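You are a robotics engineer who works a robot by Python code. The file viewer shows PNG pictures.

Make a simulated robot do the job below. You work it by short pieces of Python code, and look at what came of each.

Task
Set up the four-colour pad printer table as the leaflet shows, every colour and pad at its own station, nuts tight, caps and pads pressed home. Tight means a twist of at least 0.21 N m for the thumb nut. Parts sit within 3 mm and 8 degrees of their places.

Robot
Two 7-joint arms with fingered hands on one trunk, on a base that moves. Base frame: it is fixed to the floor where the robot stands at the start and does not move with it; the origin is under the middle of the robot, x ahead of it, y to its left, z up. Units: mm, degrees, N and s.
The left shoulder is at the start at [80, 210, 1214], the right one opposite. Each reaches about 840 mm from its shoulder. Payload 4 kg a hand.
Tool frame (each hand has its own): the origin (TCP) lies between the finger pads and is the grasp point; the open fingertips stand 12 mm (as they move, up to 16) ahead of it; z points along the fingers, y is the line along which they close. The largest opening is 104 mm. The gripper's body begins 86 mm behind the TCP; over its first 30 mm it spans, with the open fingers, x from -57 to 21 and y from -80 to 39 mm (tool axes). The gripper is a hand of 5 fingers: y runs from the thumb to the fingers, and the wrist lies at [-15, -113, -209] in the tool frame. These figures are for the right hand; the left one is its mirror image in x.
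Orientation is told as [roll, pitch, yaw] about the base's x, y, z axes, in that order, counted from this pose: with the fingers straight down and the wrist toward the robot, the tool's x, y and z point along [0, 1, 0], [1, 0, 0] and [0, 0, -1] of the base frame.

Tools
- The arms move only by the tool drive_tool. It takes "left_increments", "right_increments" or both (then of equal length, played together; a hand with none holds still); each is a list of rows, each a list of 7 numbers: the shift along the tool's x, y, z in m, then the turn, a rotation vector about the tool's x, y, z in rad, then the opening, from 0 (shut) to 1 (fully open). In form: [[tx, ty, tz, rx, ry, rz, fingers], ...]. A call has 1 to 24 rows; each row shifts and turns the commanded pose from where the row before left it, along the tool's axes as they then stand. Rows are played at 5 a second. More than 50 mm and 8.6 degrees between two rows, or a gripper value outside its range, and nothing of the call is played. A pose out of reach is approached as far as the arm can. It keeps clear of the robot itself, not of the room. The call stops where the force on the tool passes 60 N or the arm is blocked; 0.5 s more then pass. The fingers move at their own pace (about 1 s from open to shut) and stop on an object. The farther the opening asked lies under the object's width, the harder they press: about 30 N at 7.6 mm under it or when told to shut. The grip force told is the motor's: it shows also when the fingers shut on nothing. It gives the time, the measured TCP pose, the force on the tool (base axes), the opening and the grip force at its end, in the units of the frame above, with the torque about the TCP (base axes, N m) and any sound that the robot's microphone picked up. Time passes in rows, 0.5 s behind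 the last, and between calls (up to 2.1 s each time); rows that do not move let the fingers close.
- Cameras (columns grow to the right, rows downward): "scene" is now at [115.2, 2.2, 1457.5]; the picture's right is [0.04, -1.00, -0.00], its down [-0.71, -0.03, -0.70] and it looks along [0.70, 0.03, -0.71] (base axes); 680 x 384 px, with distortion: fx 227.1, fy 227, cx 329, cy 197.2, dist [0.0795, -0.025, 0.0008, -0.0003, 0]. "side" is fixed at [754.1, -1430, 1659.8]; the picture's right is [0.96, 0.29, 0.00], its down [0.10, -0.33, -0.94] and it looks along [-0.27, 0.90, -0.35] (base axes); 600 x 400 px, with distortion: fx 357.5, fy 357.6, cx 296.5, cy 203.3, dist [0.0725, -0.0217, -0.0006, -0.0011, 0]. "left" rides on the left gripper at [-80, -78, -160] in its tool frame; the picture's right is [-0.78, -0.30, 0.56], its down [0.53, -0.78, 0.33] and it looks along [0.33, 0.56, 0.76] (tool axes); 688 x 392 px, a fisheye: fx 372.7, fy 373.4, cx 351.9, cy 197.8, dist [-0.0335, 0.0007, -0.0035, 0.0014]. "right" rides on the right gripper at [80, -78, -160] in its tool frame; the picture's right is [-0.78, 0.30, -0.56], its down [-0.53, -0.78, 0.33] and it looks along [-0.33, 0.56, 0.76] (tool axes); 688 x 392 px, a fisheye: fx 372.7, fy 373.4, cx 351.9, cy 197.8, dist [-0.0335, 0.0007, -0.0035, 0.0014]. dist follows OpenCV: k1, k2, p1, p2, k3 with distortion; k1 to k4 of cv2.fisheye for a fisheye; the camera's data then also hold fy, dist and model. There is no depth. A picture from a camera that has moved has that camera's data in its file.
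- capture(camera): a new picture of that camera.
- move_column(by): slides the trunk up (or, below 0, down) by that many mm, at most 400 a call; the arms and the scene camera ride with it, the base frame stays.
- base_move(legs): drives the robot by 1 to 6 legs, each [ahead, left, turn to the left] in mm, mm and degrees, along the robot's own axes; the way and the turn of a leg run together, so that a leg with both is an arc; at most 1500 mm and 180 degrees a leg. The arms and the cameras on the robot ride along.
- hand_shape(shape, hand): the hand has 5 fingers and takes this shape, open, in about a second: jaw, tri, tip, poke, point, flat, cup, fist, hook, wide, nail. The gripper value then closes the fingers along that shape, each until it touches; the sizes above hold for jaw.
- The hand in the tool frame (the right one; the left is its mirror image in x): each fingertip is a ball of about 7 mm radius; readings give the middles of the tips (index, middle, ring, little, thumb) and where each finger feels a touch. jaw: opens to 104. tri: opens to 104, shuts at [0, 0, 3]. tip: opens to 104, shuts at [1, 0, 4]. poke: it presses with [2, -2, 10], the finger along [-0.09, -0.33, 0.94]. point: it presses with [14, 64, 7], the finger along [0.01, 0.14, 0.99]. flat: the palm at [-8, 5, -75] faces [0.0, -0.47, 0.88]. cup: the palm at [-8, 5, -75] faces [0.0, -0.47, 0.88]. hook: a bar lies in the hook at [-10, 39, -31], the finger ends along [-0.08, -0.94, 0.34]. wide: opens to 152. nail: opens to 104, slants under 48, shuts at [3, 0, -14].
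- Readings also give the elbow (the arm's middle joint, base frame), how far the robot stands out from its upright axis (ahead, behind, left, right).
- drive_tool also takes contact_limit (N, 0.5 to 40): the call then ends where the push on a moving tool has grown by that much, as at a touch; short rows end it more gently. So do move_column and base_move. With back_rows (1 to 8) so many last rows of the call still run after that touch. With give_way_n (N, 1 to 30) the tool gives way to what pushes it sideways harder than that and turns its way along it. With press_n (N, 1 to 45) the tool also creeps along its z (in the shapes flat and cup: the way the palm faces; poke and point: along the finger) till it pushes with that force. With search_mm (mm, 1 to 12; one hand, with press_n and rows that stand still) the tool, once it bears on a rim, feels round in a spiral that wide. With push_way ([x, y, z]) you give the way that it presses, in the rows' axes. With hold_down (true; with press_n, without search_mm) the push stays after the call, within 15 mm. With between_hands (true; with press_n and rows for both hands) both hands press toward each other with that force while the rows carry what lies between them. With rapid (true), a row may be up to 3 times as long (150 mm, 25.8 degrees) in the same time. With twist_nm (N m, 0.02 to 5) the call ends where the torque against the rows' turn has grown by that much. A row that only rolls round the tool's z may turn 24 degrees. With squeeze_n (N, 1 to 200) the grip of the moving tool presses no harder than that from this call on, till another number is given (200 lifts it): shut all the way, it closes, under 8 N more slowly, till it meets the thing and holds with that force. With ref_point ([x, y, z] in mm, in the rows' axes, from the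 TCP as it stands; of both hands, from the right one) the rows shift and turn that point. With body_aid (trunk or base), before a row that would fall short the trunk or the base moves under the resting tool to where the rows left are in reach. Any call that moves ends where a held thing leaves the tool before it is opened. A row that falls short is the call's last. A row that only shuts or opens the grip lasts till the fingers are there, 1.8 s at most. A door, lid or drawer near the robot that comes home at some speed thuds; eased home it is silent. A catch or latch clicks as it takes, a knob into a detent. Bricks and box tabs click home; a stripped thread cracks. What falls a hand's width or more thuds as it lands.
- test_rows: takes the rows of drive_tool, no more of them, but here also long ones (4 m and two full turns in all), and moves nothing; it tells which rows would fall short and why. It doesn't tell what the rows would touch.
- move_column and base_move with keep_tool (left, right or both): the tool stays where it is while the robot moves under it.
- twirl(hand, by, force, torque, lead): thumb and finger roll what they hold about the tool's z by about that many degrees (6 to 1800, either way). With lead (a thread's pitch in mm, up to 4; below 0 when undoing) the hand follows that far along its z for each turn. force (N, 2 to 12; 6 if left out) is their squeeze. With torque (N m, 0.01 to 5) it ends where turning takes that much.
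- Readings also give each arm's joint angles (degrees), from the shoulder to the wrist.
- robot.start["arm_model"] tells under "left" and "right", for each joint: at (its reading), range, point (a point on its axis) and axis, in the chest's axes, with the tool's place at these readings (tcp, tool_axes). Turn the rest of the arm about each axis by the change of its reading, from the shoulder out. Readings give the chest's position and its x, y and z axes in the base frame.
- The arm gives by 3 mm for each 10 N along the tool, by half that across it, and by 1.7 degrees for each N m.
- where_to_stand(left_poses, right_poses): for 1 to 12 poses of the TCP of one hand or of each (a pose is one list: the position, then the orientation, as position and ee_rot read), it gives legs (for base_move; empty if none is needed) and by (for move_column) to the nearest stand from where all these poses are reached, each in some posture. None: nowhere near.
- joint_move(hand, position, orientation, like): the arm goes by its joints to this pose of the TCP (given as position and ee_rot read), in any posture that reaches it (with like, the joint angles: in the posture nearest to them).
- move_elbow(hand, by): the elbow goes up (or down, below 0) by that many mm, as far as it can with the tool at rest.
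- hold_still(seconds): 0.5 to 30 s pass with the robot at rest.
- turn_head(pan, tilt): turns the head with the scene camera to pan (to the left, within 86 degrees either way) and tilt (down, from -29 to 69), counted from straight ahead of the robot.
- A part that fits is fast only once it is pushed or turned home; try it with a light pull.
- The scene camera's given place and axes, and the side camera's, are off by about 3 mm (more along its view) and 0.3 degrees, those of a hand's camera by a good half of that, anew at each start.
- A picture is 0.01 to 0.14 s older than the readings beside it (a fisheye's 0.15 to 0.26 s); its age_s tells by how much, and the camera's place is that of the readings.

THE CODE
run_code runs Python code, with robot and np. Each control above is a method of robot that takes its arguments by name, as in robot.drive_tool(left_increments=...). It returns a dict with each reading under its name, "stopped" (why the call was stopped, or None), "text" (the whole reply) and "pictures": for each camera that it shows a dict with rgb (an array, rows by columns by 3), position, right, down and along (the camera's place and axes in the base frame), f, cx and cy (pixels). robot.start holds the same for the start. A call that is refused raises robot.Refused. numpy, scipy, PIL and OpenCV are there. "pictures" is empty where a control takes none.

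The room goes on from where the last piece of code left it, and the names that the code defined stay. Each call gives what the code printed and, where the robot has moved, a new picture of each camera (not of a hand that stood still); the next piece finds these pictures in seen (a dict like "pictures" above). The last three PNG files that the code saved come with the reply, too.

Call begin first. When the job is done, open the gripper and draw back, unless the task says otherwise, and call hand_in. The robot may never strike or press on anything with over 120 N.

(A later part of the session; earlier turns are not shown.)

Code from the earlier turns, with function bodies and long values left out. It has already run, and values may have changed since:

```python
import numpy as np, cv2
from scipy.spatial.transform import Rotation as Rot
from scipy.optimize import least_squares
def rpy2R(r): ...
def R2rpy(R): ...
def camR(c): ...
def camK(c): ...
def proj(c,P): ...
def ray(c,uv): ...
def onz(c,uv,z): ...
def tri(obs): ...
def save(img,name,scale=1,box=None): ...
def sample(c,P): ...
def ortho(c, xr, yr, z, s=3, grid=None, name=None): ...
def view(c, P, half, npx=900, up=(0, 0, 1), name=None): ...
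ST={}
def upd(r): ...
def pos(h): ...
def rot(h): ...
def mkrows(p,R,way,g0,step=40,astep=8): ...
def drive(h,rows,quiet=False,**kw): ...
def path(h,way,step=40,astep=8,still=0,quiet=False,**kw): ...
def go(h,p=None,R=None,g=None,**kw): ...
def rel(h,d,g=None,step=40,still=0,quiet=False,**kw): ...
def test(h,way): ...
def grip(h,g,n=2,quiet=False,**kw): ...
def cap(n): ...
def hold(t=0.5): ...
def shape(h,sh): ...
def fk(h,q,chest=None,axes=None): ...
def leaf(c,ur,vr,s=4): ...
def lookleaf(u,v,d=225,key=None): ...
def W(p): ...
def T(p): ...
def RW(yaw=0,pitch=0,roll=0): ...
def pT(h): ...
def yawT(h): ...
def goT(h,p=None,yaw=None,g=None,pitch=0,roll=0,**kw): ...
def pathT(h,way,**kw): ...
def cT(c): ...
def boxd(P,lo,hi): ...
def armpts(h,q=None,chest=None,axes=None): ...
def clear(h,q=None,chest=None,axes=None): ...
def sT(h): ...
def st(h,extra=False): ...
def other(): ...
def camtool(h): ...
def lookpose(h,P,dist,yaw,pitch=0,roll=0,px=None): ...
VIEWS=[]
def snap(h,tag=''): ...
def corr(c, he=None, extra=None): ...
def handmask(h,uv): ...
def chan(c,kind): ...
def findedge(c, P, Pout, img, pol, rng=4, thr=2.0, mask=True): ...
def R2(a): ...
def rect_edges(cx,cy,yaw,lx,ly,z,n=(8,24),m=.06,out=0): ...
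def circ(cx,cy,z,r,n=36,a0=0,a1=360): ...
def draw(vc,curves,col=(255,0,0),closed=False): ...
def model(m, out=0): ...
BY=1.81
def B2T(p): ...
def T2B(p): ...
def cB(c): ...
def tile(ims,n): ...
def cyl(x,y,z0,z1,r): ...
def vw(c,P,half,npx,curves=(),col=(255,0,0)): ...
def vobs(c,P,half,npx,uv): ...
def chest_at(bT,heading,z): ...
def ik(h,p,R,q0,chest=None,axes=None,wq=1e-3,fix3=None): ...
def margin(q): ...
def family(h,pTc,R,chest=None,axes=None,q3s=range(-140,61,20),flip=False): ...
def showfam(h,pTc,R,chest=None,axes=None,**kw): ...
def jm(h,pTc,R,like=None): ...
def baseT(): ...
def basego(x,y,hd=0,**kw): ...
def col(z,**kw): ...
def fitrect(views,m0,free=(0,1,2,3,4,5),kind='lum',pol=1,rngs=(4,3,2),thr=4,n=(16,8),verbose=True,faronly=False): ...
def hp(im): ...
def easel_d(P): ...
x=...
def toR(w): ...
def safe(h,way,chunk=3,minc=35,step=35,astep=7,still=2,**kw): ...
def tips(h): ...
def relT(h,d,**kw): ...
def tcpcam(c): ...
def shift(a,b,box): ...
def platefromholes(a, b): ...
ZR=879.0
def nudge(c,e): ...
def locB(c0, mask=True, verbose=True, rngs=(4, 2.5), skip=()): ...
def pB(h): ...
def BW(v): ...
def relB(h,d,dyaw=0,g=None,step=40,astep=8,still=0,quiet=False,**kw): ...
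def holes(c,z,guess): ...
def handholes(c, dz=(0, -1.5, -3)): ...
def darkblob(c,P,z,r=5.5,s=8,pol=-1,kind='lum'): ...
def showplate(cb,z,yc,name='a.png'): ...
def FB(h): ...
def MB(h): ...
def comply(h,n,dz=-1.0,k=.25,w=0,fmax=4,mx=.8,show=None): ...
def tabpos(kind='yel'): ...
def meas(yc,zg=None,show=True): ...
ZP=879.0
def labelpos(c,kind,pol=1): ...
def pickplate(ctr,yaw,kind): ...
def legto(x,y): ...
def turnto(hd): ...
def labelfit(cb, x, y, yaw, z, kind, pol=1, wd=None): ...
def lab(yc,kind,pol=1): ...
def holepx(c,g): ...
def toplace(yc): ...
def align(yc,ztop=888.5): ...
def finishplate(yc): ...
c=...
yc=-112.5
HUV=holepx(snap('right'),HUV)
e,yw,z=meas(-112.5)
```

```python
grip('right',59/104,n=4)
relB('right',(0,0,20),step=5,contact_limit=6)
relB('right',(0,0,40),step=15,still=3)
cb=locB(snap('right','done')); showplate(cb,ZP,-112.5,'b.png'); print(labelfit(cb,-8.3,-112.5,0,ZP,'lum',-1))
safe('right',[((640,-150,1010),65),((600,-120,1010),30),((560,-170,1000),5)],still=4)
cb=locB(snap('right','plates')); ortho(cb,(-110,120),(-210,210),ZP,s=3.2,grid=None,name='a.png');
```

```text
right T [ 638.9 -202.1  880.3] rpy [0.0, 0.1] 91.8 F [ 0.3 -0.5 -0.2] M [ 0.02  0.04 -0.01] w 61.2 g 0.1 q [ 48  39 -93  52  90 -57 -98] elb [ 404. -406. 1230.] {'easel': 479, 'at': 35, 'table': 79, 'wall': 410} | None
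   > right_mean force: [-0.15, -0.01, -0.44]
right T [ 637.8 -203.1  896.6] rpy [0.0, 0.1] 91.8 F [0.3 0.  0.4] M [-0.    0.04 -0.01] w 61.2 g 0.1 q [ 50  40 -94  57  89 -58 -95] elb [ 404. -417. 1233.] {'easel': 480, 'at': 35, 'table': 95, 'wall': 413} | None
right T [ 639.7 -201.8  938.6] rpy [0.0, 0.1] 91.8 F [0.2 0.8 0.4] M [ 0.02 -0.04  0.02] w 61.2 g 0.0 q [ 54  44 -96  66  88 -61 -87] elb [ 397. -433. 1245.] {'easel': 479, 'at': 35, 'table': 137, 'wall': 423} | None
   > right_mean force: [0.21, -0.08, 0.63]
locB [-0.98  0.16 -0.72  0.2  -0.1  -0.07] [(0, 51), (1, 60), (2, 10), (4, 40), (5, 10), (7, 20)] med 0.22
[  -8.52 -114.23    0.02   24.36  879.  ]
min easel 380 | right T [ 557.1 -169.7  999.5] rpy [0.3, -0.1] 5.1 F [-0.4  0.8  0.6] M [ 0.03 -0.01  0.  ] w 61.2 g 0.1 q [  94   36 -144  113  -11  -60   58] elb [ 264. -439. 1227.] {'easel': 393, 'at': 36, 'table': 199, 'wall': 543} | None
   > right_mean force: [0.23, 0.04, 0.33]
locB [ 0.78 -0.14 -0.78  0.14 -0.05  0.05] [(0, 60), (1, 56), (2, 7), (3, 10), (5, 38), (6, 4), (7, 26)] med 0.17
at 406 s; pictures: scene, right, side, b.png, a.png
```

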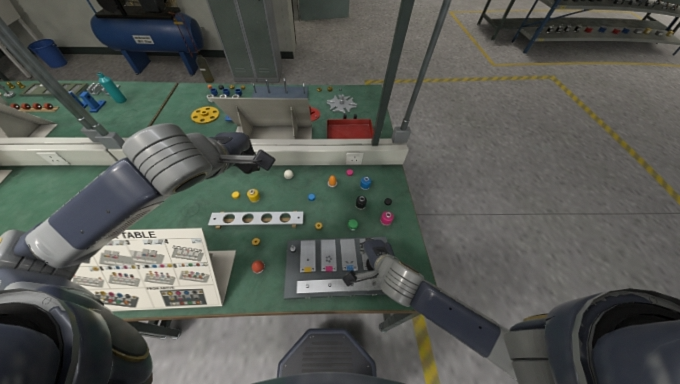

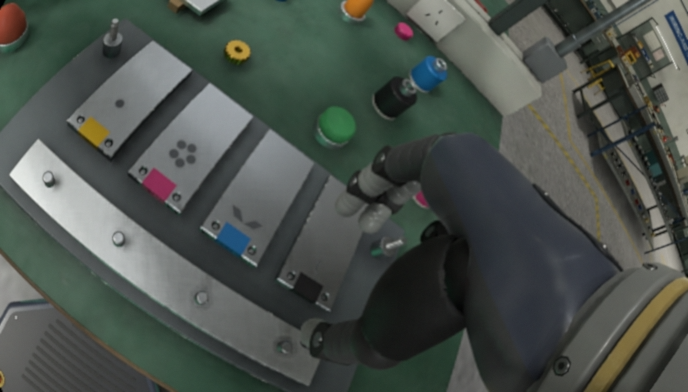

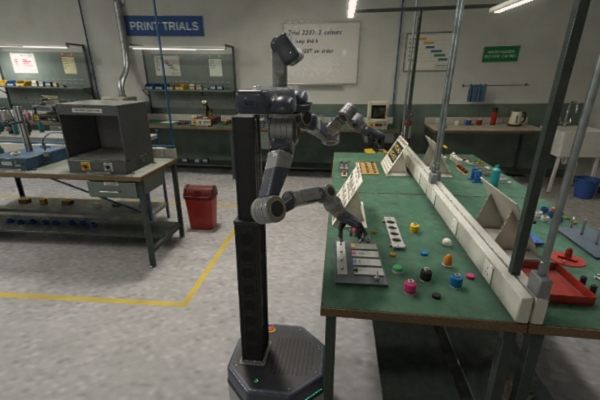

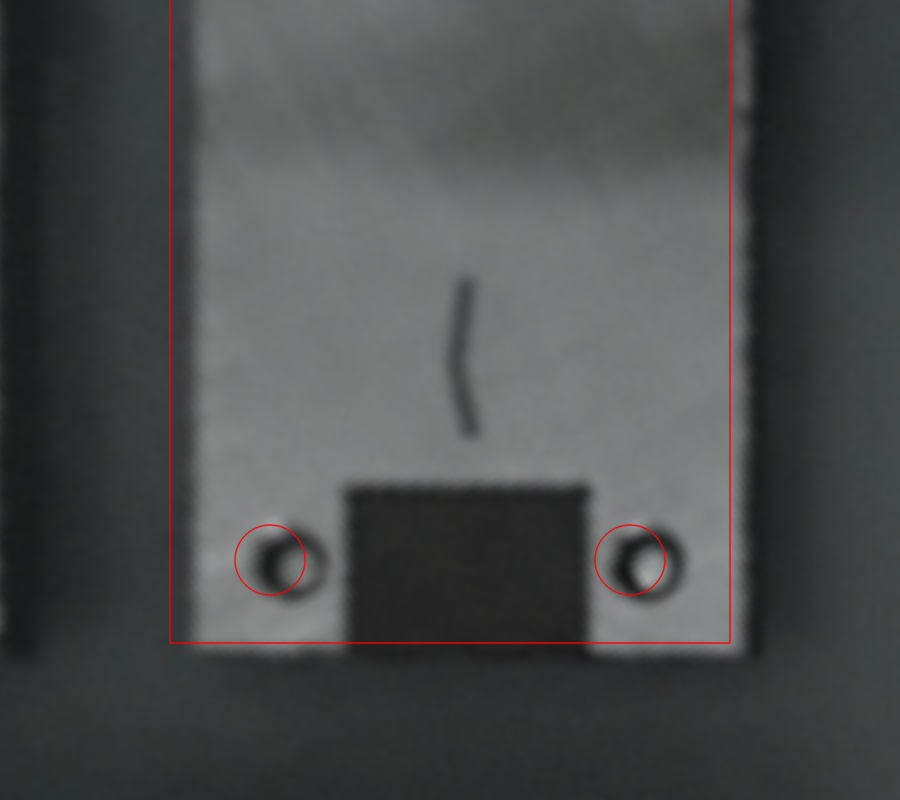

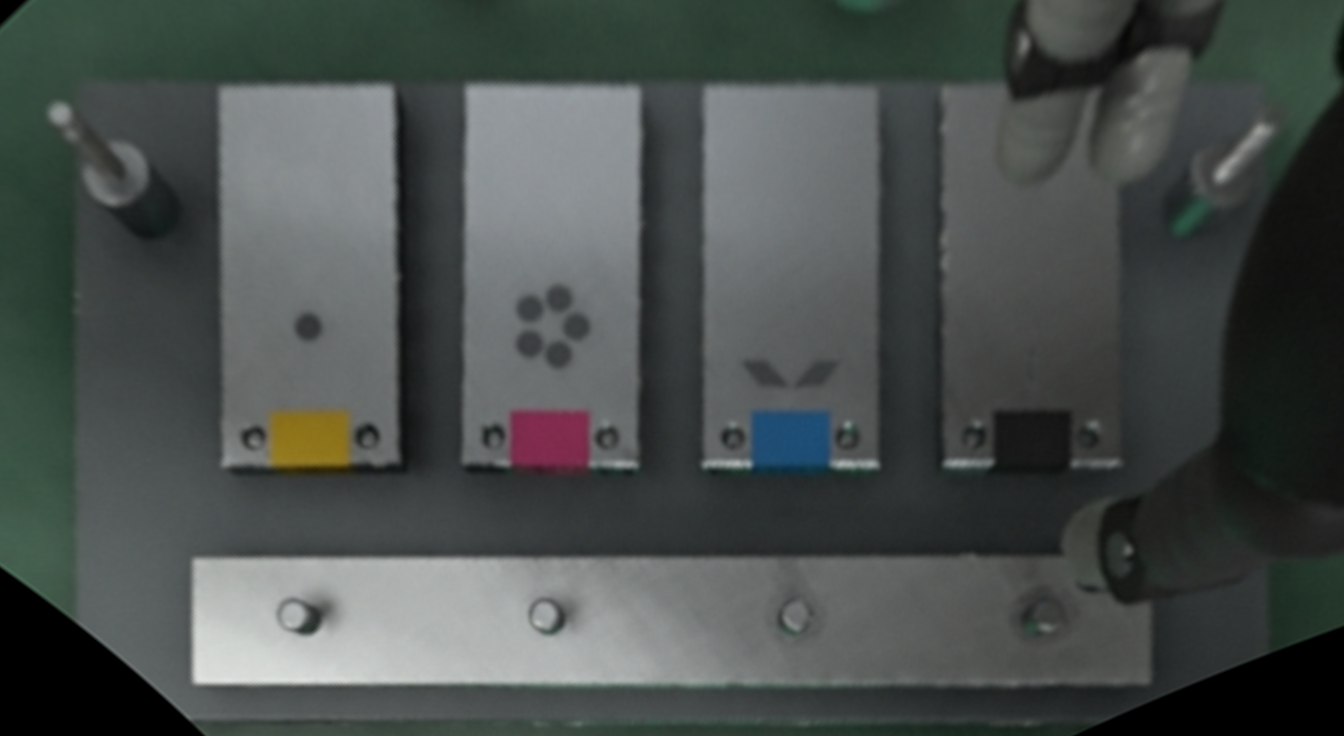

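```python
safe('right',[((640,-100,1010),0),((690,-60,1000),0)])
upd(robot.move_elbow(hand='right',by=float(1215-T(ST['right_elbow'])[2]))); sT('right')
legto(300,190); sT('right')
BV=[]
for p,yaw in (((790,150,980),0),((800,245,960),0),((850,290,990),15),((790,20,960),0)):
    safe('right',[(p,yaw)],still=4); BV.append(corr(snap('right','bar')))
ortho(BV[0],(730,860),(20,470),876,s=3,grid=10,name='a.png');
save(tile([vw(BV[1],(795,400,870),60,600),vw(BV[3],(795,90,870),60,600)],2),'b.png')
```

```text
min easel 247 | right T [ 689.1  -58.2 1000.7] rpy [-0.3, 0.1] 0.2 F [-0.2 -0.7  0. ] M [ 0.03 -0.02  0.  ] w 60.7 g 0.1 q [ 20  23 -73  85  -8 -70  56] elb [ 390. -309. 1186.] {'easel': 247, 'at': 36, 'table': 200, 'wall': 416} | None
   > right_mean force: [0.31, 0.31, -0.43]
right T [ 689.   -58.2 1001.1] rpy [-0.3, 0.0] 0.2 F [-0.3  0.7  0. ] M [ 0.    0.   -0.03] w 60.7 g 0.1 q [ 24  34 -88  85   0 -70  68] elb [ 440. -342. 1211.] {'easel': 247, 'at': 36, 'table': 200, 'wall': 417} | None
[303.46 180.55  -0.7 ] None
right T [ 775.9  165.9 1000.9] rpy [-0.3, 0.2] -0.1 F [ 0.4  0.5 -0.5] M [ 0.01 -0.   -0.04] w 60.7 g 0.1 q [ 24  34 -88  85   0 -70  68] elb [ 523. -116. 1214.] {'easel': 60, 'at': 36, 'table': 200, 'wall': 334} | None
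min easel 79 | right T [789.6 149.9 980.1] rpy [0.0, 0.0] 0.0 F [ 0.7 -0.8 -0.4] M [-0.03  0.02  0.  ] w 60.7 g 0.1 q [ 26  34 -89  81   0 -65  66] elb [ 520. -125. 1210.] {'easel': 79, 'at': 36, 'table': 179, 'wall': 313} | None
   > right_mean force: [0.13, 0.4, -0.06]
min easel 44 | right T [799.  244.3 958.9] rpy [-0.1, 0.0] 0.0 F [ 0.2 -0.6 -1.2] M [0.01 0.01 0.01] w 60.7 g 0.0 q [ -2  39 -77  62   2 -64  78] elb [ 567.  -43. 1225.] {'easel': 44, 'at': 17, 'table': 158, 'wall': 298} | None
   > right_mean force: [0.18, 0.4, -0.29]
min easel 93 | right T [852.3 292.2 991.9] rpy [-0.1, -0.1] 15.2 F [ 0.   0.2 -0.6] M [0.02 0.03 0.02] w 60.7 g 0.0 q [-10  50 -75  51  17 -52  59] elb [ 608.  -11. 1264.] {'easel': 93, 'at': 17, 'table': 192, 'wall': 260} | None
   > right_mean force: [-0.29, 0.08, 0.0]
min easel 84 | right T [785.9  17.3 958.8] rpy [0.1, 0.2] 0.1 F [-0.2 -0.2  0.4] M [ 0.02  0.01 -0.02] w 60.7 g 0.1 q [  61   33 -104   86    5  -51   49] elb [ 438. -187. 1212.] {'easel': 186, 'at': 36, 'table': 159, 'wall': 310} | None
   > right_mean force: [-0.3, 0.2, -0.02]
at 421 s; pictures: scene, right, left, side, a.png, b.png
```

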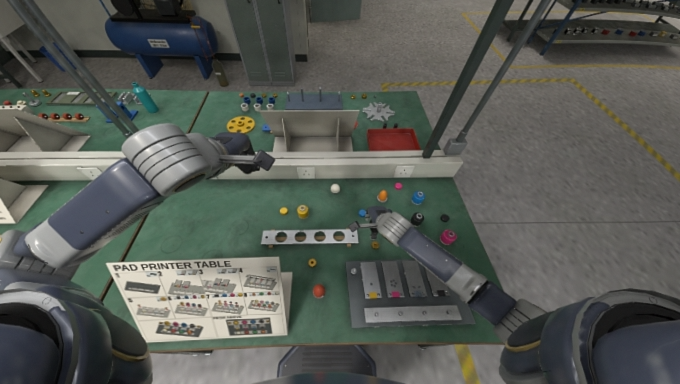

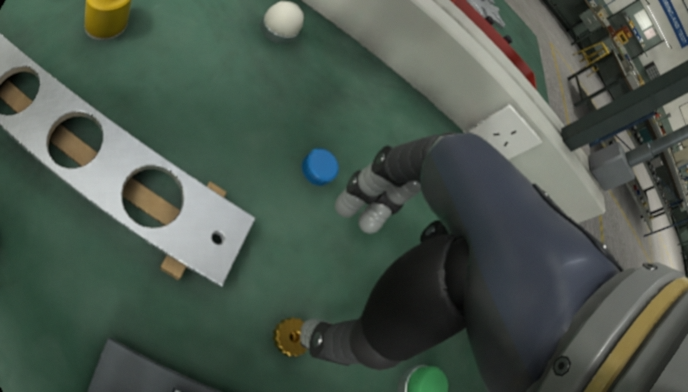

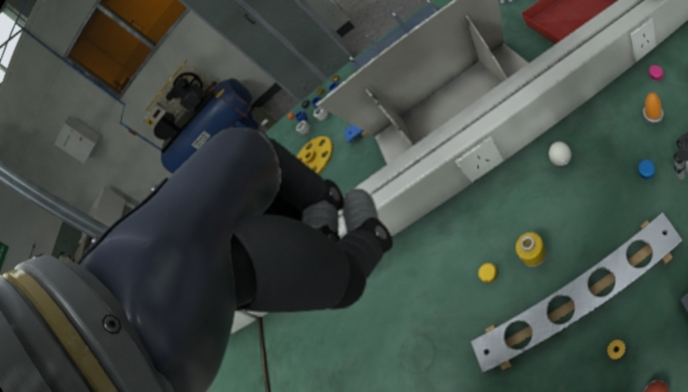

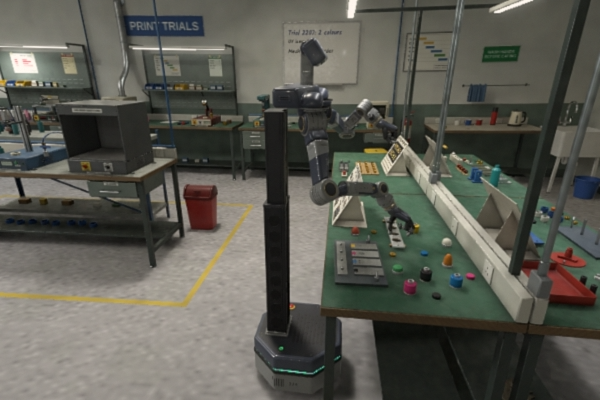

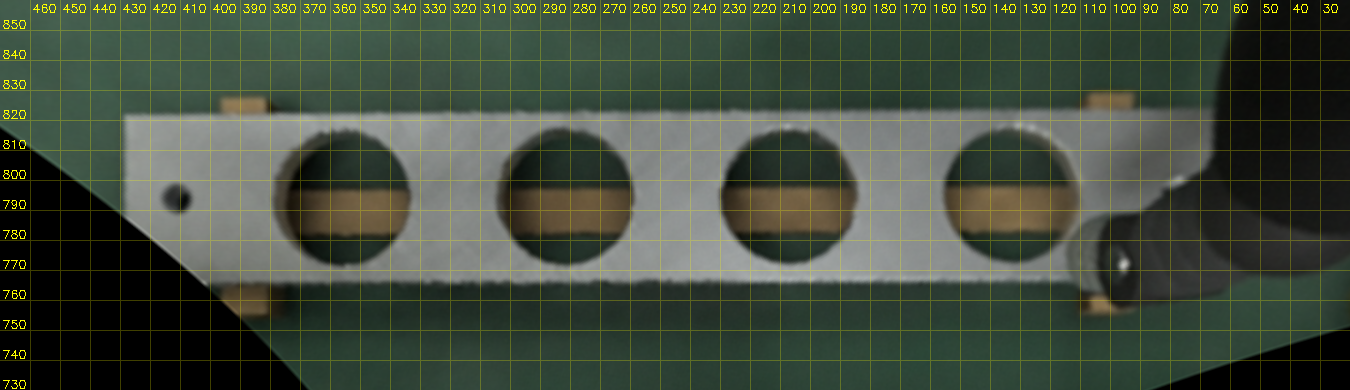

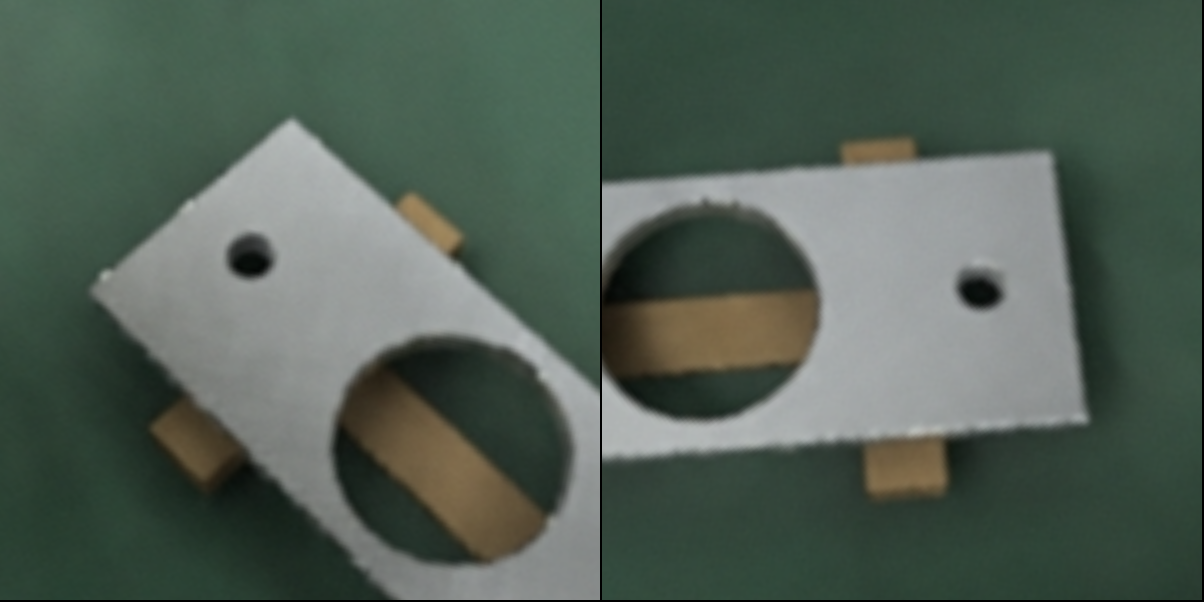

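```python
def barmodel(d,o=0):
    # d: length, width, big r, pitch, small r, small offset ; top face at z=0, long axis y
    E=rect_edges(0,0,0,d[1],d[0],0,n=(12,70),m=.02,out=o)
    for k in(-1.5,-.5,.5,1.5): E.append(circ(0,k*d[3],0,d[2]-o,40,0,359.9))
    for k in(-1,1): E.append(circ(0,k*d[5],0,d[4]-o*.5,16,0,359.9))
    return E
def barpose(E,m): 
    R=Rot.from_euler('xyz',m[3:6],degrees=True).as_matrix(); return [e@R.T+m[:3] for e in E]
def fitbar(views,m0,d0,free,rngs=(5,3,2),thr=5,pol=1,prior=None,mask=True,verbose=True):
    x=np.r_[m0,d0].astype(float); free=list(free)
    for rng in rngs:
        O=[]
        for c in views:
            E=barpose(barmodel(x[6:]),x); Eo=barpose(barmodel(x[6:],1),x); L=chan(c,'lum')
            for j in range(len(E)):
                uv,nn,ok=findedge(c,E[j],Eo[j],L,pol,rng if j<8 else min(rng,3),thr,mask)
                far=((Eo[j]-E[j])*(E[j]-c['position'])).sum(1)>0
                if j>=4: ok&=far
                w=np.where(far,1,.4)
                O.append((c,j,uv,nn,ok,w))
        def res(v):
            xx=x.copy(); xx[free]=v; E=barpose(barmodel(xx[6:]),xx)
            r=[(((proj(c,E[j])-uv)*nn).sum(1)*w)[ok] for c,j,uv,nn,ok,w in O]
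            if prior is not None: r.append((xx[:6]-m0)/prior*.3)
            return np.concatenate(r)
        S=least_squares(res,x[free],loss='soft_l1',f_scale=.3); x[free]=S.x
    if verbose: print(x[:6],x[6:],'n',len(S.fun),'med',round(np.median(np.abs(S.fun)),2))
    return x
xb=fitbar(BV,np.array([794.8,244.5,873,0,0,.35]),np.array([376,56,23,75,4.8,170]),[0,1,2,5,6,7,8,9,10,11])
for v in BV: fitbar([v],xb[:6],xb[6:],[0,1,2,3,4,5])
```

```text
[796.33 244.02 868.51   0.     0.     0.23] [375.89  58.21  23.    76.15   4.61 170.22] n 647 med 0.3
[796.34 244.55 869.57   0.22   0.44   0.36] [375.89  58.21  23.    76.15   4.61 170.22] n 194 med 0.16
[795.59 244.17 868.4   -0.14   0.72   0.24] [375.89  58.21  23.    76.15   4.61 170.22] n 180 med 0.14
[796.74 243.4  869.63  -0.21   1.83   0.32] [375.89  58.21  23.    76.15   4.61 170.22] n 124 med 0.13
[796.36 243.89 868.61   0.05   0.54   0.17] [375.89  58.21  23.    76.15   4.61 170.22] n 156 med 0.09
at 421 s; pictures: none, as the robot has not moved
```

```python
grip('right',74/104,n=2,quiet=True)
safe('right',[((797,120,930),0.2),((796.5,244,905),0.2)],still=4)
c=corr(snap('right','bar')); x=fitbar([c],xb[:6],xb[6:],[0,1,5])
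tc,Rc=tcpcam(VIEWS[-1]); print(tc,pT('right'))
here=(tc+pT('right'))/2
relT('right',(x[0]-here[0],x[1]-here[1],870-here[2]),step=6,still=4,contact_limit=3)
c=corr(snap('right','bar')); x=fitbar([c],xb[:6],xb[6:],[0,1,5]); tc,Rc=tcpcam(VIEWS[-1]); print(tc,pT('right'))
```

```text
HALT at row 6
right T [797.1 247.4 905.3] rpy [0.1, -0.2] 0.1 F [ 0.3 -0.9 -0.5] M [-0.01  0.    0.02] w 76.4 g 0.0 q [ -9  37 -74  50  -1 -54  82] elb [ 557.  -23. 1217.] {'easel': 31, 'at': 17, 'table': 105, 'wall': 288} | None
   > right_mean force: [0.08, 0.1, -0.29]
Traceback (most recent call last):
  File "code72", line 3, in <module>
    safe('right',[((797,120,930),0.2),((796.5,244,905),0.2)],still=4)
    ~~~~^^^^^^^^^^^^^^^^^^^^^^^^^^^^^^^^^^^^^^^^^^^^^^^^^^^^^^^^^^^^^
  File "code27", line 12, in safe
    print('HALT at row',i); sT(h); raise RuntimeError('halt')
                                   ^^^^^^^^^^^^^^^^^^^^^^^^^^
RuntimeError: halt
at 426 s; pictures: scene, right, side
```

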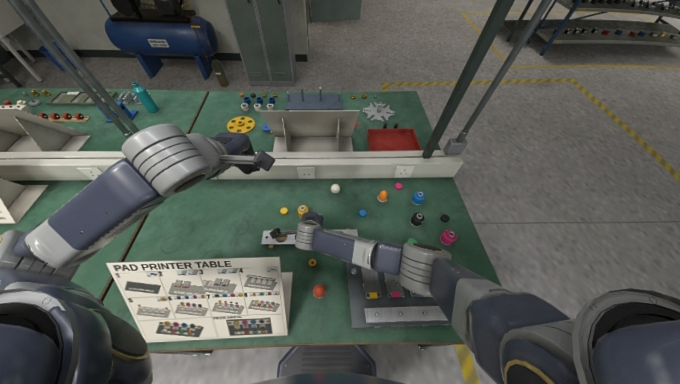

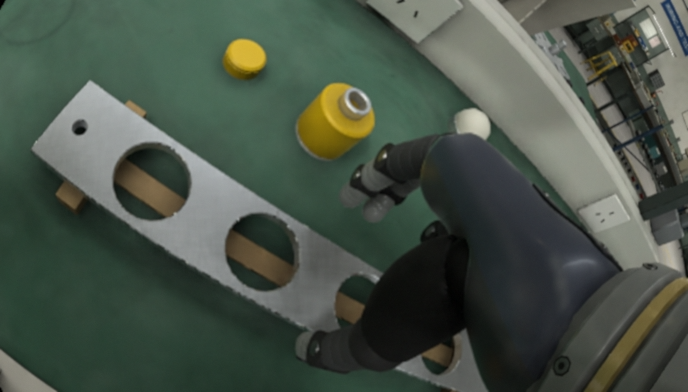

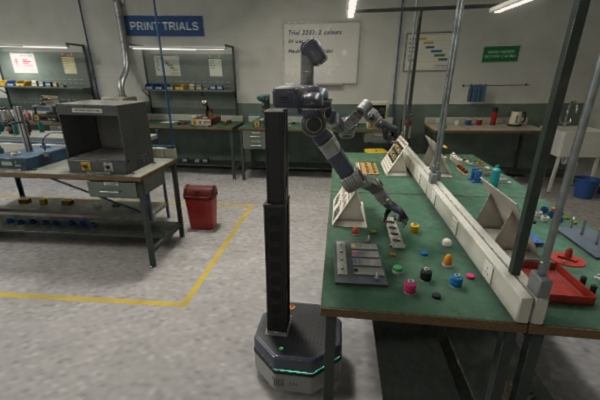

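```python
c=corr(snap('right','bar')); x=fitbar([c],xb[:6],xb[6:],[0,1,5])
tc,Rc=tcpcam(VIEWS[-1]); print(tc,pT('right'))
here=(tc+pT('right'))/2
relT('right',(x[0]-here[0],x[1]-here[1],870-here[2]),step=6,still=4,contact_limit=3)
c=corr(snap('right','bar')); x=fitbar([c],xb[:6],xb[6:],[0,1,5]); tc,Rc=tcpcam(VIEWS[-1]); print(tc,pT('right'))
print(fitbar([c],xb[:6],xb[6:],[0,1,2,3,4,5]))
```

```text
[797.25 243.36 868.51   0.     0.     0.21] [375.89  58.21  23.    76.15   4.61 170.22] n 138 med 0.3
[797.06 246.89 904.93] [797.08 247.45 905.3 ]
right T [798.7 241.1 869.3] rpy [0.1, -0.2] 0.1 F [-0.  -0.2 -0.5] M [ 0.02 -0.01  0.02] w 76.4 g 0.0 q [-14  37 -73  40  -3 -48  85] elb [ 553.   -6. 1217.] {'easel': 33, 'at': 17, 'table': 70, 'wall': 284} | None
   > right_mean force: [-0.15, 0.03, -0.39]
[797.97 243.71 868.51   0.     0.     0.33] [375.89  58.21  23.    76.15   4.61 170.22] n 139 med 0.36
[798.79 241.87 869.97] [798.7  241.07 869.3 ]
[797.21 243.45 870.07   0.07   0.5    0.36] [375.89  58.21  23.    76.15   4.61 170.22] n 138 med 0.2
[797.21 243.45 870.07   0.07   0.5    0.36 375.89  58.21  23.    76.15   4.61 170.22]
at 428 s; pictures: scene, right, side
```

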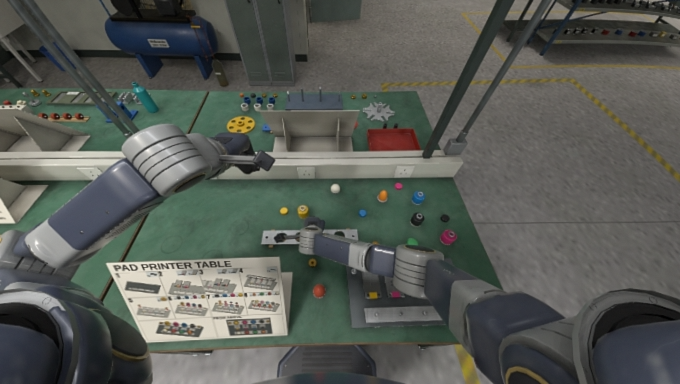

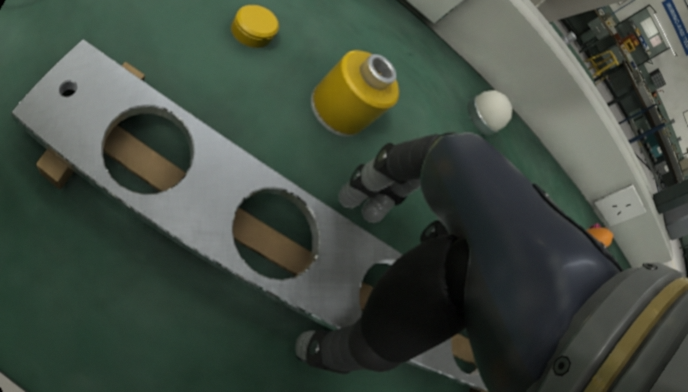

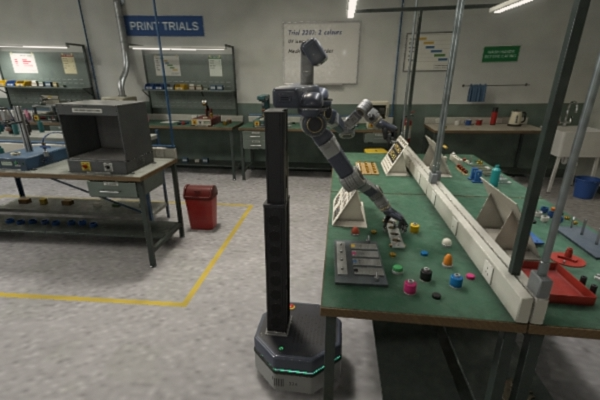

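```python
relT('right',(-1.2,1.3,0),g=66/104,still=4,quiet=True)
c=corr(snap('right','bar')); x=fitbar([c],xb[:6],xb[6:],[0,1,2,3,4,5]); tc,Rc=tcpcam(VIEWS[-1]); print(tc,pT('right'))
drive('right',[[0,0,0,0,0,0,40/104]]*6,squeeze_n=22)
c=corr(snap('right','bar')); x=fitbar([c],x[:6],xb[6:],[0,1,2,3,4,5]); tc,Rc=tcpcam(VIEWS[-1]); print(tc)
relT('right',(0,0,15),step=3,still=5)
c=corr(snap('right','bar')); x[2]+=14; x=fitbar([c],x[:6],xb[6:],[0,1,2,3,4,5],rngs=(8,5,3,2)); tc,Rc=tcpcam(VIEWS[-1]); print(tc)
hold(2); sT('right')
c=corr(snap('right','bar')); x=fitbar([c],x[:6],xb[6:],[0,1,2,3,4,5]); tc,Rc=tcpcam(VIEWS[-1]); print(tc)
```

```text
[797.   242.52 869.75   0.08   0.46   0.28] [375.89  58.21  23.    76.15   4.61 170.22] n 137 med 0.21
[796.61 241.92 869.99] [797.17 243.37 870.1 ]
right T [796.9 243.4 870. ] rpy [0.1, -0.2] 0.1 F [-1.   0.1  0.5] M [-0.01  0.01  0.  ] w 48.3 g 22.0 q [-14  37 -73  40  -3 -48  86] elb [ 556.   -9. 1218.] {'easel': 32, 'at': 17, 'table': 70, 'wall': 285} | None
   > right_mean force: [-0.61, -0.07, 0.05]
   > right_touch: [[8.6, 28.5, 3.1], [-8.7, 28.5, 3.3], -, -, [-0.2, -29.0, 3.1]]
[796.67 242.56 869.79   0.1    0.42   0.29] [375.89  58.21  23.    76.15   4.61 170.22] n 132 med 0.2
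[796.35 241.92 869.84]
right T [798.3 241.2 885.9] rpy [0.1, -0.2] 0.1 F [-0.7 -0.7 -3.6] M [-0.02  0.01  0.02] w 48.3 g 21.9 q [-11  36 -73  45  -3 -51  83] elb [ 552.  -21. 1216.] {'easel': 33, 'at': 17, 'table': 86, 'wall': 286} | None
   > right_mean force: [0.03, -0.03, -3.26]
   > right_touch: [[8.8, 29.5, 4.1], [-8.7, 28.6, 3.4], -, -, [-0.2, -29.2, 3.2]]
[799.06 243.88 886.23  -0.7    0.23   0.09] [375.89  58.21  23.    76.15   4.61 170.22] n 136 med 0.18
[798.91 243.23 886.16]
right T [798.3 241.2 885.9] rpy [0.1, -0.2] 0.1 F [ 0.2  0.6 -4.1] M [ 0.    0.   -0.01] w 47.4 g 22.0 q [-11  36 -73  45  -3 -51  83] elb [ 552.  -21. 1216.] {'easel': 33, 'at': 17, 'table': 86, 'wall': 286} | None
   > right_mean force: [-0.04, 0.08, -3.13]
   > right_touch: [[8.1, 28.6, 3.5], [-8.0, 28.7, 4.2], -, -, [0.3, -28.5, 3.0]]
[798.81 243.88 885.82   1.52   0.24   0.61] [375.89  58.21  23.    76.15   4.61 170.22] n 135 med 0.15
[798.94 243.25 886.17]
at 435 s; pictures: scene, right, side
```

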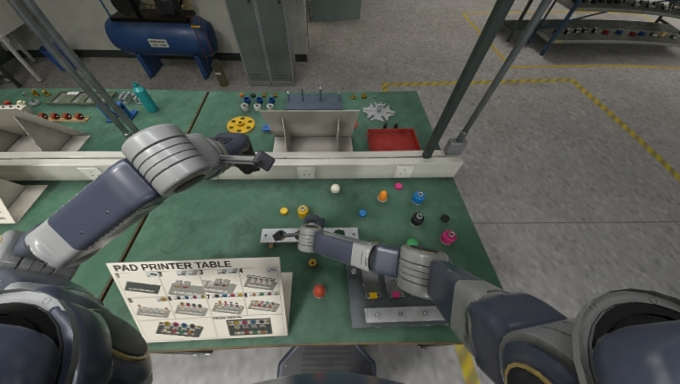

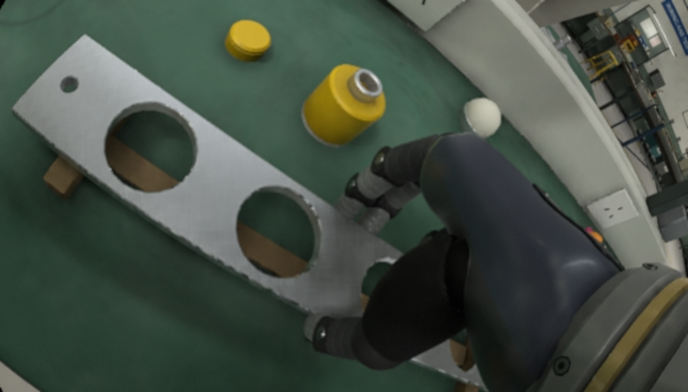

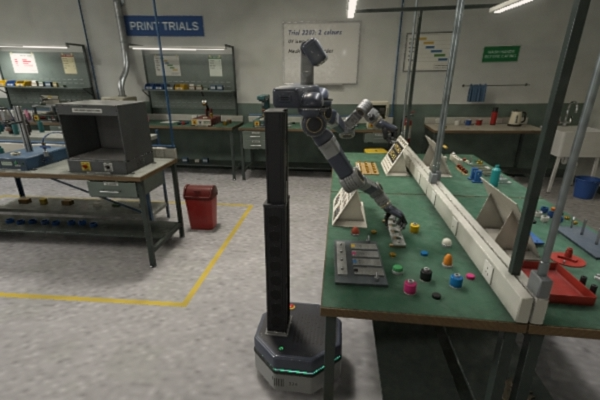

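```python
for i in range(8):
    hold(.5); c=corr(snap('right','bar')); print(ST['time'],ST['right_width'],end=' '); x=fitbar([c],x[:6],xb[6:],[0,1,2,3,4,5],rngs=(8,5,3,2))
sT('right')
```

```text
435.7 47.4 [798.84 243.88 885.8    1.31   0.26   0.63] [375.89  58.21  23.    76.15   4.61 170.22] n 136 med 0.17
436.2 47.4 [798.82 243.85 885.82   1.22   0.33   0.62] [375.89  58.21  23.    76.15   4.61 170.22] n 135 med 0.17
436.7 47.4 [798.86 243.84 885.77   1.15   0.28   0.64] [375.89  58.21  23.    76.15   4.61 170.22] n 136 med 0.17
437.2 47.4 [798.83 243.9  885.83   1.04   0.28   0.62] [375.89  58.21  23.    76.15   4.61 170.22] n 135 med 0.18
437.8 47.4 [798.87 243.89 885.8    1.01   0.32   0.5 ] [375.89  58.21  23.    76.15   4.61 170.22] n 135 med 0.17
438.3 47.4 [798.91 243.82 885.82   1.04   0.25   0.28] [375.89  58.21  23.    76.15   4.61 170.22] n 132 med 0.14
438.8 47.4 [798.91 243.83 885.85   1.     0.31   0.27] [375.89  58.21  23.    76.15   4.61 170.22] n 135 med 0.16
439.3 47.4 [798.92 243.82 885.81   1.02   0.3    0.28] [375.89  58.21  23.    76.15   4.61 170.22] n 134 med 0.16
right T [798.3 241.2 885.9] rpy [0.1, -0.2] 0.1 F [ 1.  -0.6 -3.6] M [-0.02  0.   -0.03] w 47.4 g 22.0 q [-11  36 -73  45  -3 -51  83] elb [ 552.  -21. 1216.] {'easel': 33, 'at': 17, 'table': 86, 'wall': 286} | None
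   > right_mean force: [0.22, 0.23, -3.02]
   > right_touch: [[8.4, 29.6, 4.1], [-8.0, 29.6, 4.0], -, -, [0.5, -28.0, 3.5]]
at 439 s; pictures: scene, side
```

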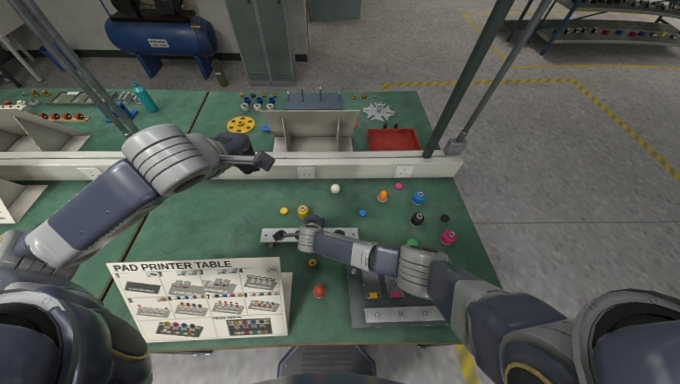

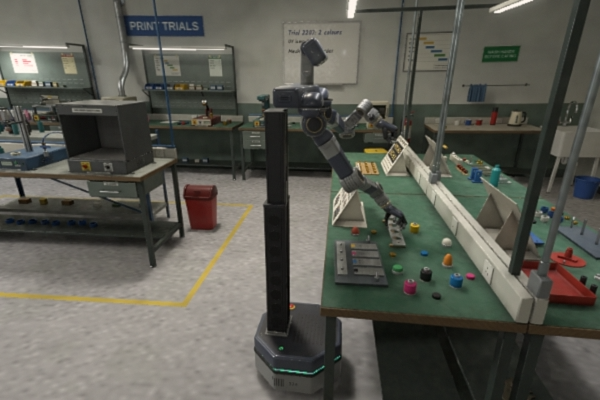

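```python
safe('right',[((800,225,915),None),((795,190,965),None)],step=12,minc=25)
legto(220,-40); sT('right'); sT('left')
def inhand(x,c):
    # bar pose in the camera's axes
    R=Rot.from_euler('xyz',x[3:6],degrees=True).as_matrix(); Rc=camR(c); return Rc.T@(x[:3]-c['position']),Rc.T@R
def fromhand(ih,c):
    Rc=camR(c); return np.r_[c['position']+Rc@ih[0],Rot.from_matrix(Rc@ih[1]).as_euler('xyz',degrees=True)]
IH=inhand(x,c); DB=xb[6:].copy()
c=corr(snap('right','bar')); x=fitbar([c],fromhand(IH,c),DB,[0,1,2,3,4,5],rngs=(8,5,3,2)); IH=inhand(x,c)
```

```text
min easel 51 | right T [795.3 189.8 963.3] rpy [0.1, -0.2] 0.1 F [-0.7  0.2 -3.1] M [-0.02 -0.03  0.  ] w 47.4 g 21.6 q [ 13  33 -80  72  -2 -64  70] elb [ 532.  -85. 1207.] {'easel': 60, 'at': 36, 'table': 164, 'wall': 304} | None
   > right_mean force: [-0.14, -0.27, -3.17]
   > right_touch: [[7.7, 29.2, 4.2], [-8.5, 29.0, 3.4], -, -, [-0.3, -28.8, 2.9]]
[218.82 -37.47  -1.1 ] None
right T [709.3 -30.  965.6] rpy [0.2, -0.1] -0.1 F [ 0.4 -0.8 -3.4] M [-0.02 -0.01 -0.02] w 47.4 g 22.0 q [ 13  33 -80  72  -2 -64  70] elb [ 443. -304. 1210.] {'easel': 219, 'at': 36, 'table': 165, 'wall': 387} | None
   > right_touch: [[8.3, 28.1, 4.1], [-9.5, 28.5, 4.3], -, -, [0.1, -29.8, 3.1]]
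left T [ 675.5  133.6 1298.9] rpy [0.1, -10.3] -1.1 F [ 0.9 -0.4  0.1] M [-0.   -0.01  0.01] w 0.0 g 0.0 q [ 55  68 -71 128  40 -94  55] elb [ 449.  406. 1343.] {'easel': 219, 'at': 8, 'table': 378, 'wall': 594} | None
[708.84 -29.12 963.44   0.85   0.19   0.07] [375.89  58.21  23.    76.15   4.61 170.22] n 118 med 0.16
at 445 s; pictures: scene, right, left, side
```

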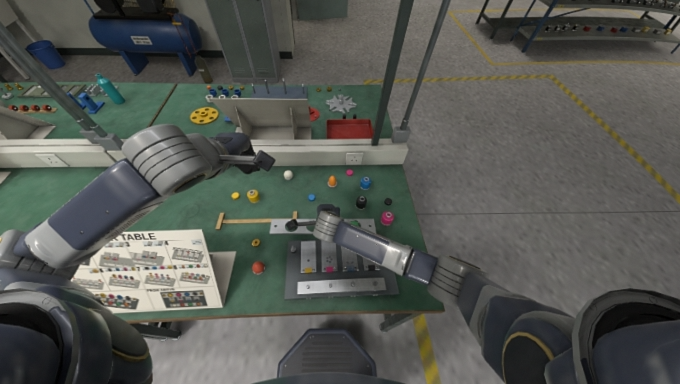

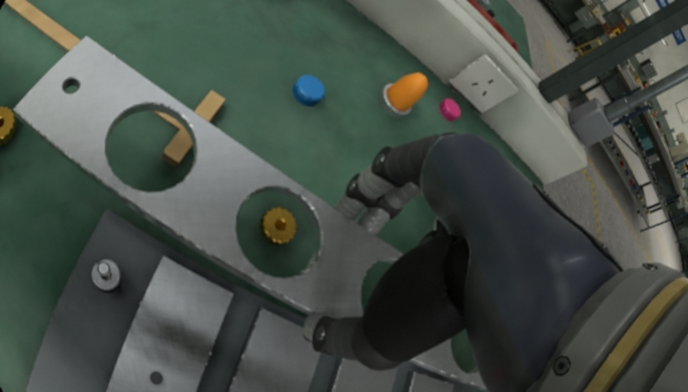

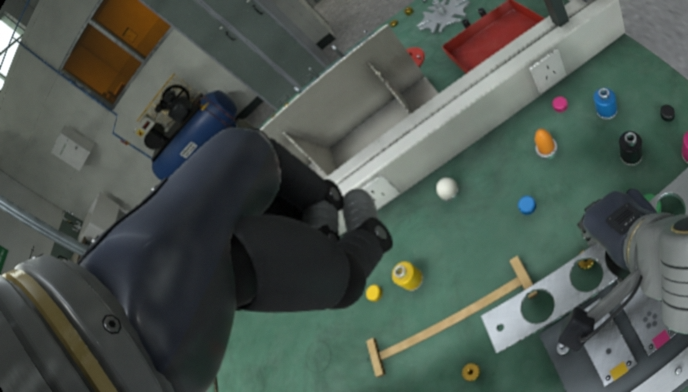

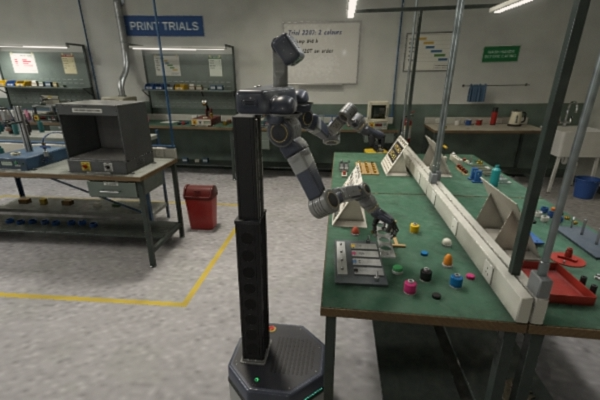

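```python
vs=[v for v in VIEWS if v['tag'] in('done','plates')]
print([(v['id'],v['tag']) for v in vs])
CBS=[locB(v) for v in vs[-3:]]
def trimask(h):
    poly=np.array([(700,255),(620,250),(540,180),(470,122),(420,128),(370,145),(330,200),(345,235),(365,245),(395,255),(355,300),(295,325),(295,365),(380,380),(460,335),(480,392),(700,392)],np.float32)
    if h=='left': poly[:,0]=700-poly[:,0]
    return lambda uv: np.array([cv2.pointPolygonTest(poly,(float(u),float(v)),True)<-4 for u,v in uv])
PL=[]
for k,y in enumerate((114,38,-38,-114)):
    views=CBS if k<3 else CBS[1:]
    m=fitrect(views,(35.3,y,0,119.5,55.5,878.5),rngs=(3,2,2),n=(8,12),thr=3); PL.append(m)
ims=[]
for cb in (CBS[-1],CBS[-2]):
    vc=view(cb,(35,20,879),(200,110),1300,up=(1,0,0))
    ims.append(draw(vc,[e for m in PL for e in rect_edges(*m,m=0)]+[c_ for s_ in(-170,170) for c_ in cyl(62,s_,884,909,4)+cyl(62,s_,869,884,10)]))
save(tile(ims,1),'a.png')
```

```text
[(53, 'done'), (74, 'done'), (91, 'done'), (92, 'plates')]
locB [ 0.28  0.18 -0.44  0.14 -0.02 -0.03] [(0, 60), (1, 60), (2, 10), (3, 10), (4, 50), (7, 27)] med 0.19
locB [-0.98  0.16 -0.72  0.2  -0.1  -0.07] [(0, 51), (1, 60), (2, 10), (4, 40), (5, 10), (7, 20)] med 0.22
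locB [ 0.78 -0.14 -0.78  0.14 -0.05  0.05] [(0, 60), (1, 56), (2, 7), (3, 10), (5, 38), (6, 4), (7, 26)] med 0.17
[ 34.9  114.2    0.51 119.82  55.54 877.13] n 100 med 0.12
[ 35.04  37.81  -0.64 120.03  55.42 877.  ] n 85 med 0.21
[ 35.21 -37.54  -0.21 120.38  55.43 876.47] n 81 med 0.3
[  35.49 -113.71   -0.41  120.61   55.78  875.72] n 28 med 0.2
at 445 s; pictures: a.png
```

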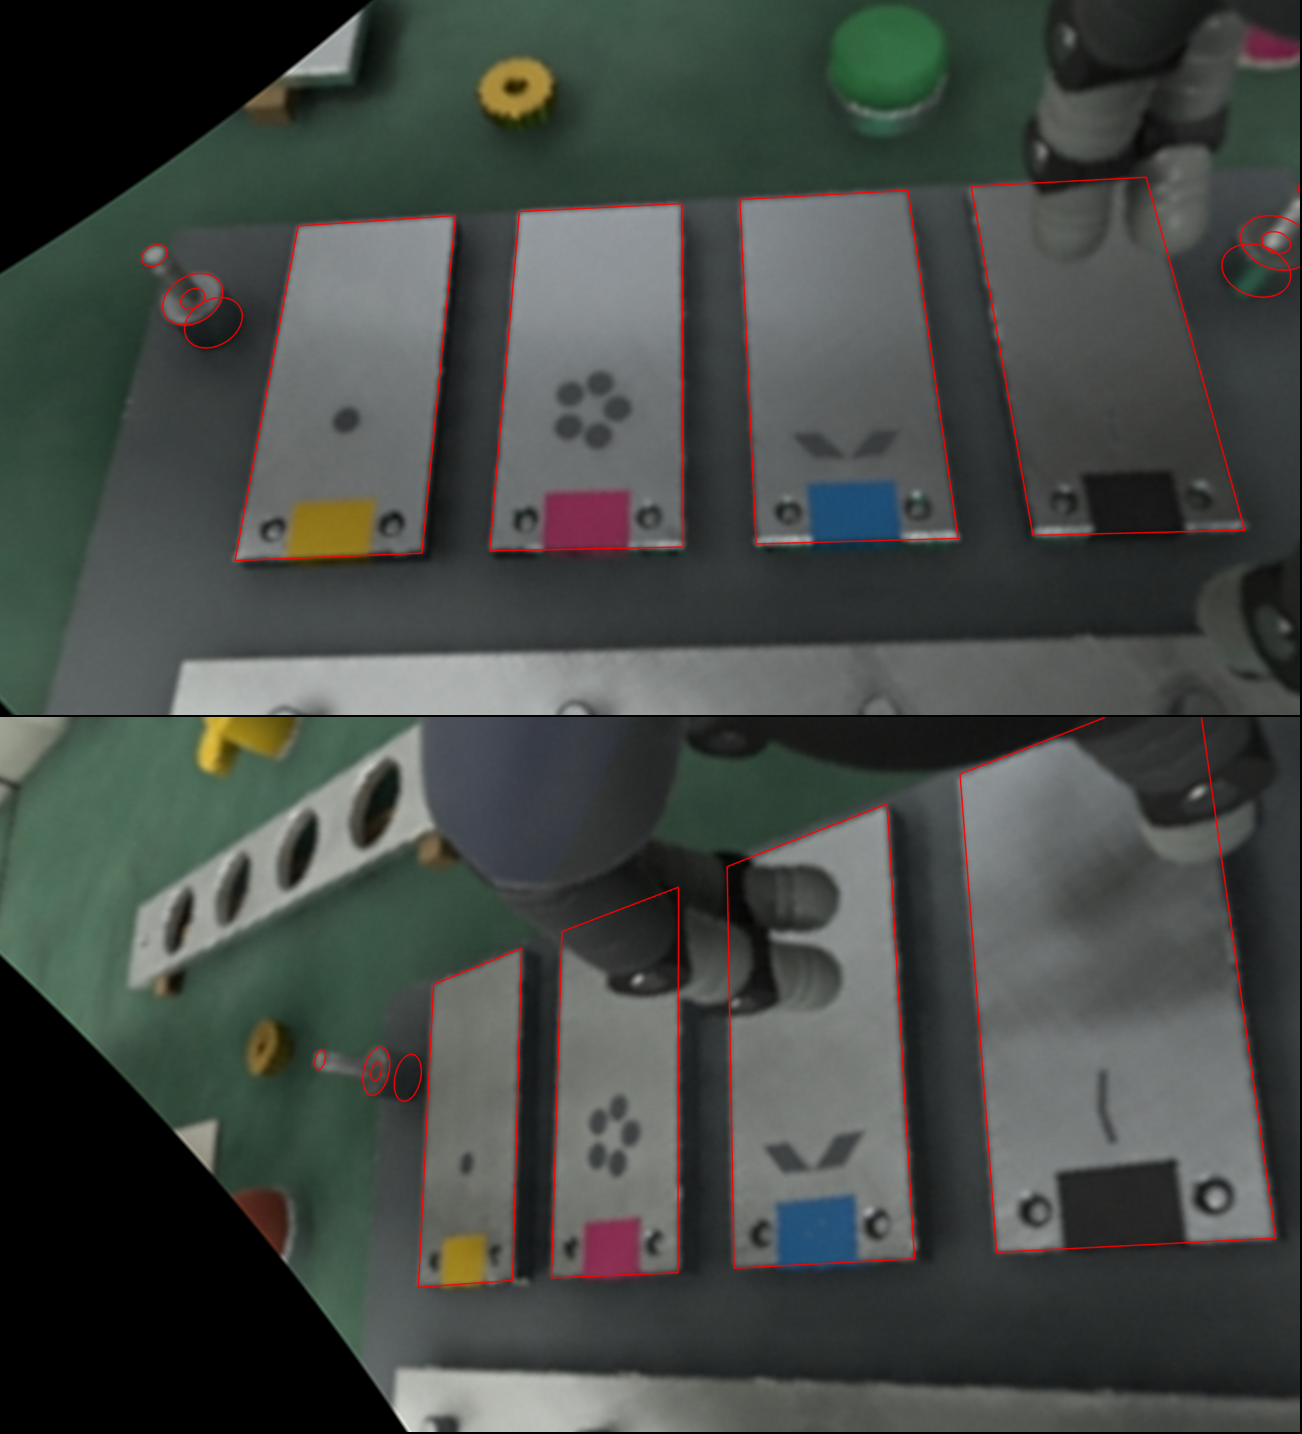

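```python
PL[3][5]=876.5
def locP(c0,occ=(),verbose=True,rngs=(4,2.5),hm=None):
    c=cB(corr(c0)); e=np.zeros(6); L=chan(c,'lum'); G=chan(c,'gr'); hm=hm or trimask(c0['hand'])
    def mask(uv):
        ok=hm(uv)
        for poly in occ: ok&=np.array([cv2.pointPolygonTest(poly,(float(u),float(v)),True)<-5 for u,v in uv])
        return ok
    def EE(o):
        E=rect_edges(0,0,0,209.85,390.3,866.3,n=(30,50),out=o)+rect_edges(-74.06,0.1,0,39.75,299.6,ZR,n=(10,60),m=.04,out=o)
        for m in PL: E+=rect_edges(*m,n=(20,10),m=.03,out=o)
        return E
    E=EE(0); Eo=EE(2)
    for rng in rngs:
        cc=nudge(c,e); O=[]
        for j in range(len(E)):
            far=((Eo[j][0]-E[j][0])@(E[j][0]-cc['position']))>15
            if j<4 and (not far or j==1): continue
            uv,n,ok=findedge(cc,E[j],Eo[j],L if j>=4 else G,1 if j>=4 else -1,rng,4 if j>=4 else 2.0,mask)
            if ok.sum()>2: O.append((j,uv,n,ok))
        def res(x):
            cc=nudge(c,x)
            return np.concatenate([((proj(cc,E[j])-uv)*n).sum(1)[ok]/.6 for j,uv,n,ok in O]+[x/[1,1,1,.1,.1,.1]])
        S=least_squares(res,e,loss='soft_l1'); e=S.x
    if verbose: print('locP',e,[(j,int(ok.sum())) for j,_,_,ok in O],'med',round(np.median(np.abs(S.fun))*.6,2))
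    return nudge(c,e)
def barpoly(c,x,z0=-8):
    P=np.vstack([e for z in(0,z0) for e in barpose([q+[0,0,z] for q in rect_edges(0,0,0,DB[1],DB[0],0,m=0)],x)])
    return cv2.convexHull(proj(c,P).astype(np.float32))
def barmeas(show=True,verbose=False):
    global IH
    raw=snap('right','bar'); c=corr(raw); x=fitbar([c],fromhand(IH,c),DB,[0,1,2,3,4,5],rngs=(8,5,3,2),verbose=False,mask=trimask('right')); IH=inhand(x,c)
    cb=locP(raw,[barpoly(c,x)],verbose=verbose); xb_=fromhand(IH,cb)
    H=barpose([np.array([[0,170.1,-8],[0,-170.1,-8.]])],xb_)[0]
    print('bar',xb_,'| left hole',H[0]-[62,170,909],'right hole',H[1]-[62,-170,909],'F',np.round(FB('right'),1),'M',np.round(MB('right'),2))
    if show:
        vc=view(cb,(62,100,900),(130,80),1200,up=(1,0,0))
        draw(vc,barpose(barmodel(DB),xb_),(0,255,0)); save(draw(vc,[e for m in PL for e in rect_edges(*m,m=0)]+cyl(62,170,884,909,4)+cyl(62,170,869,884,10)),'a.png')
    return xb_,H-[[62,170,909],[62,-170,909]]
safe('right',[(B2T([62,0,937]),BY)],step=15,still=5)
xB,EH=barmeas(verbose=True)
```

```text
min easel 245 | right T [658.9 -83.8 937.3] rpy [0.0, 0.2] 1.8 F [ 0.4  0.4 -3.2] M [-0.01  0.01 -0.01] w 47.4 g 21.8 q [ 42  22 -99  82 -10 -58  62] elb [ 368. -343. 1183.] {'easel': 275, 'at': 36, 'table': 135, 'wall': 430} | None
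   > right_mean force: [0.07, 0.03, -3.35]
   > right_touch: [[8.2, 29.0, 3.6], [-8.3, 29.3, 4.2], -, -, [0.2, -28.9, 3.1]]
locP [-0.89  1.35  0.09 -0.06  0.01 -0.06] [(3, 8), (5, 12), (8, 10), (10, 11), (11, 12), (12, 6), (14, 10), (15, 11), (19, 5)] med 0.31
bar [ 61.21   3.68 935.66   0.9   -0.05   0.1 ] | left hole [-1.09  3.88 21.34] right hole [-0.47  3.72 15.97] F [ 0.1  0.  -3.4] M [-0.01  0.01 -0.01]
at 447 s; pictures: scene, right, side, a.png
```

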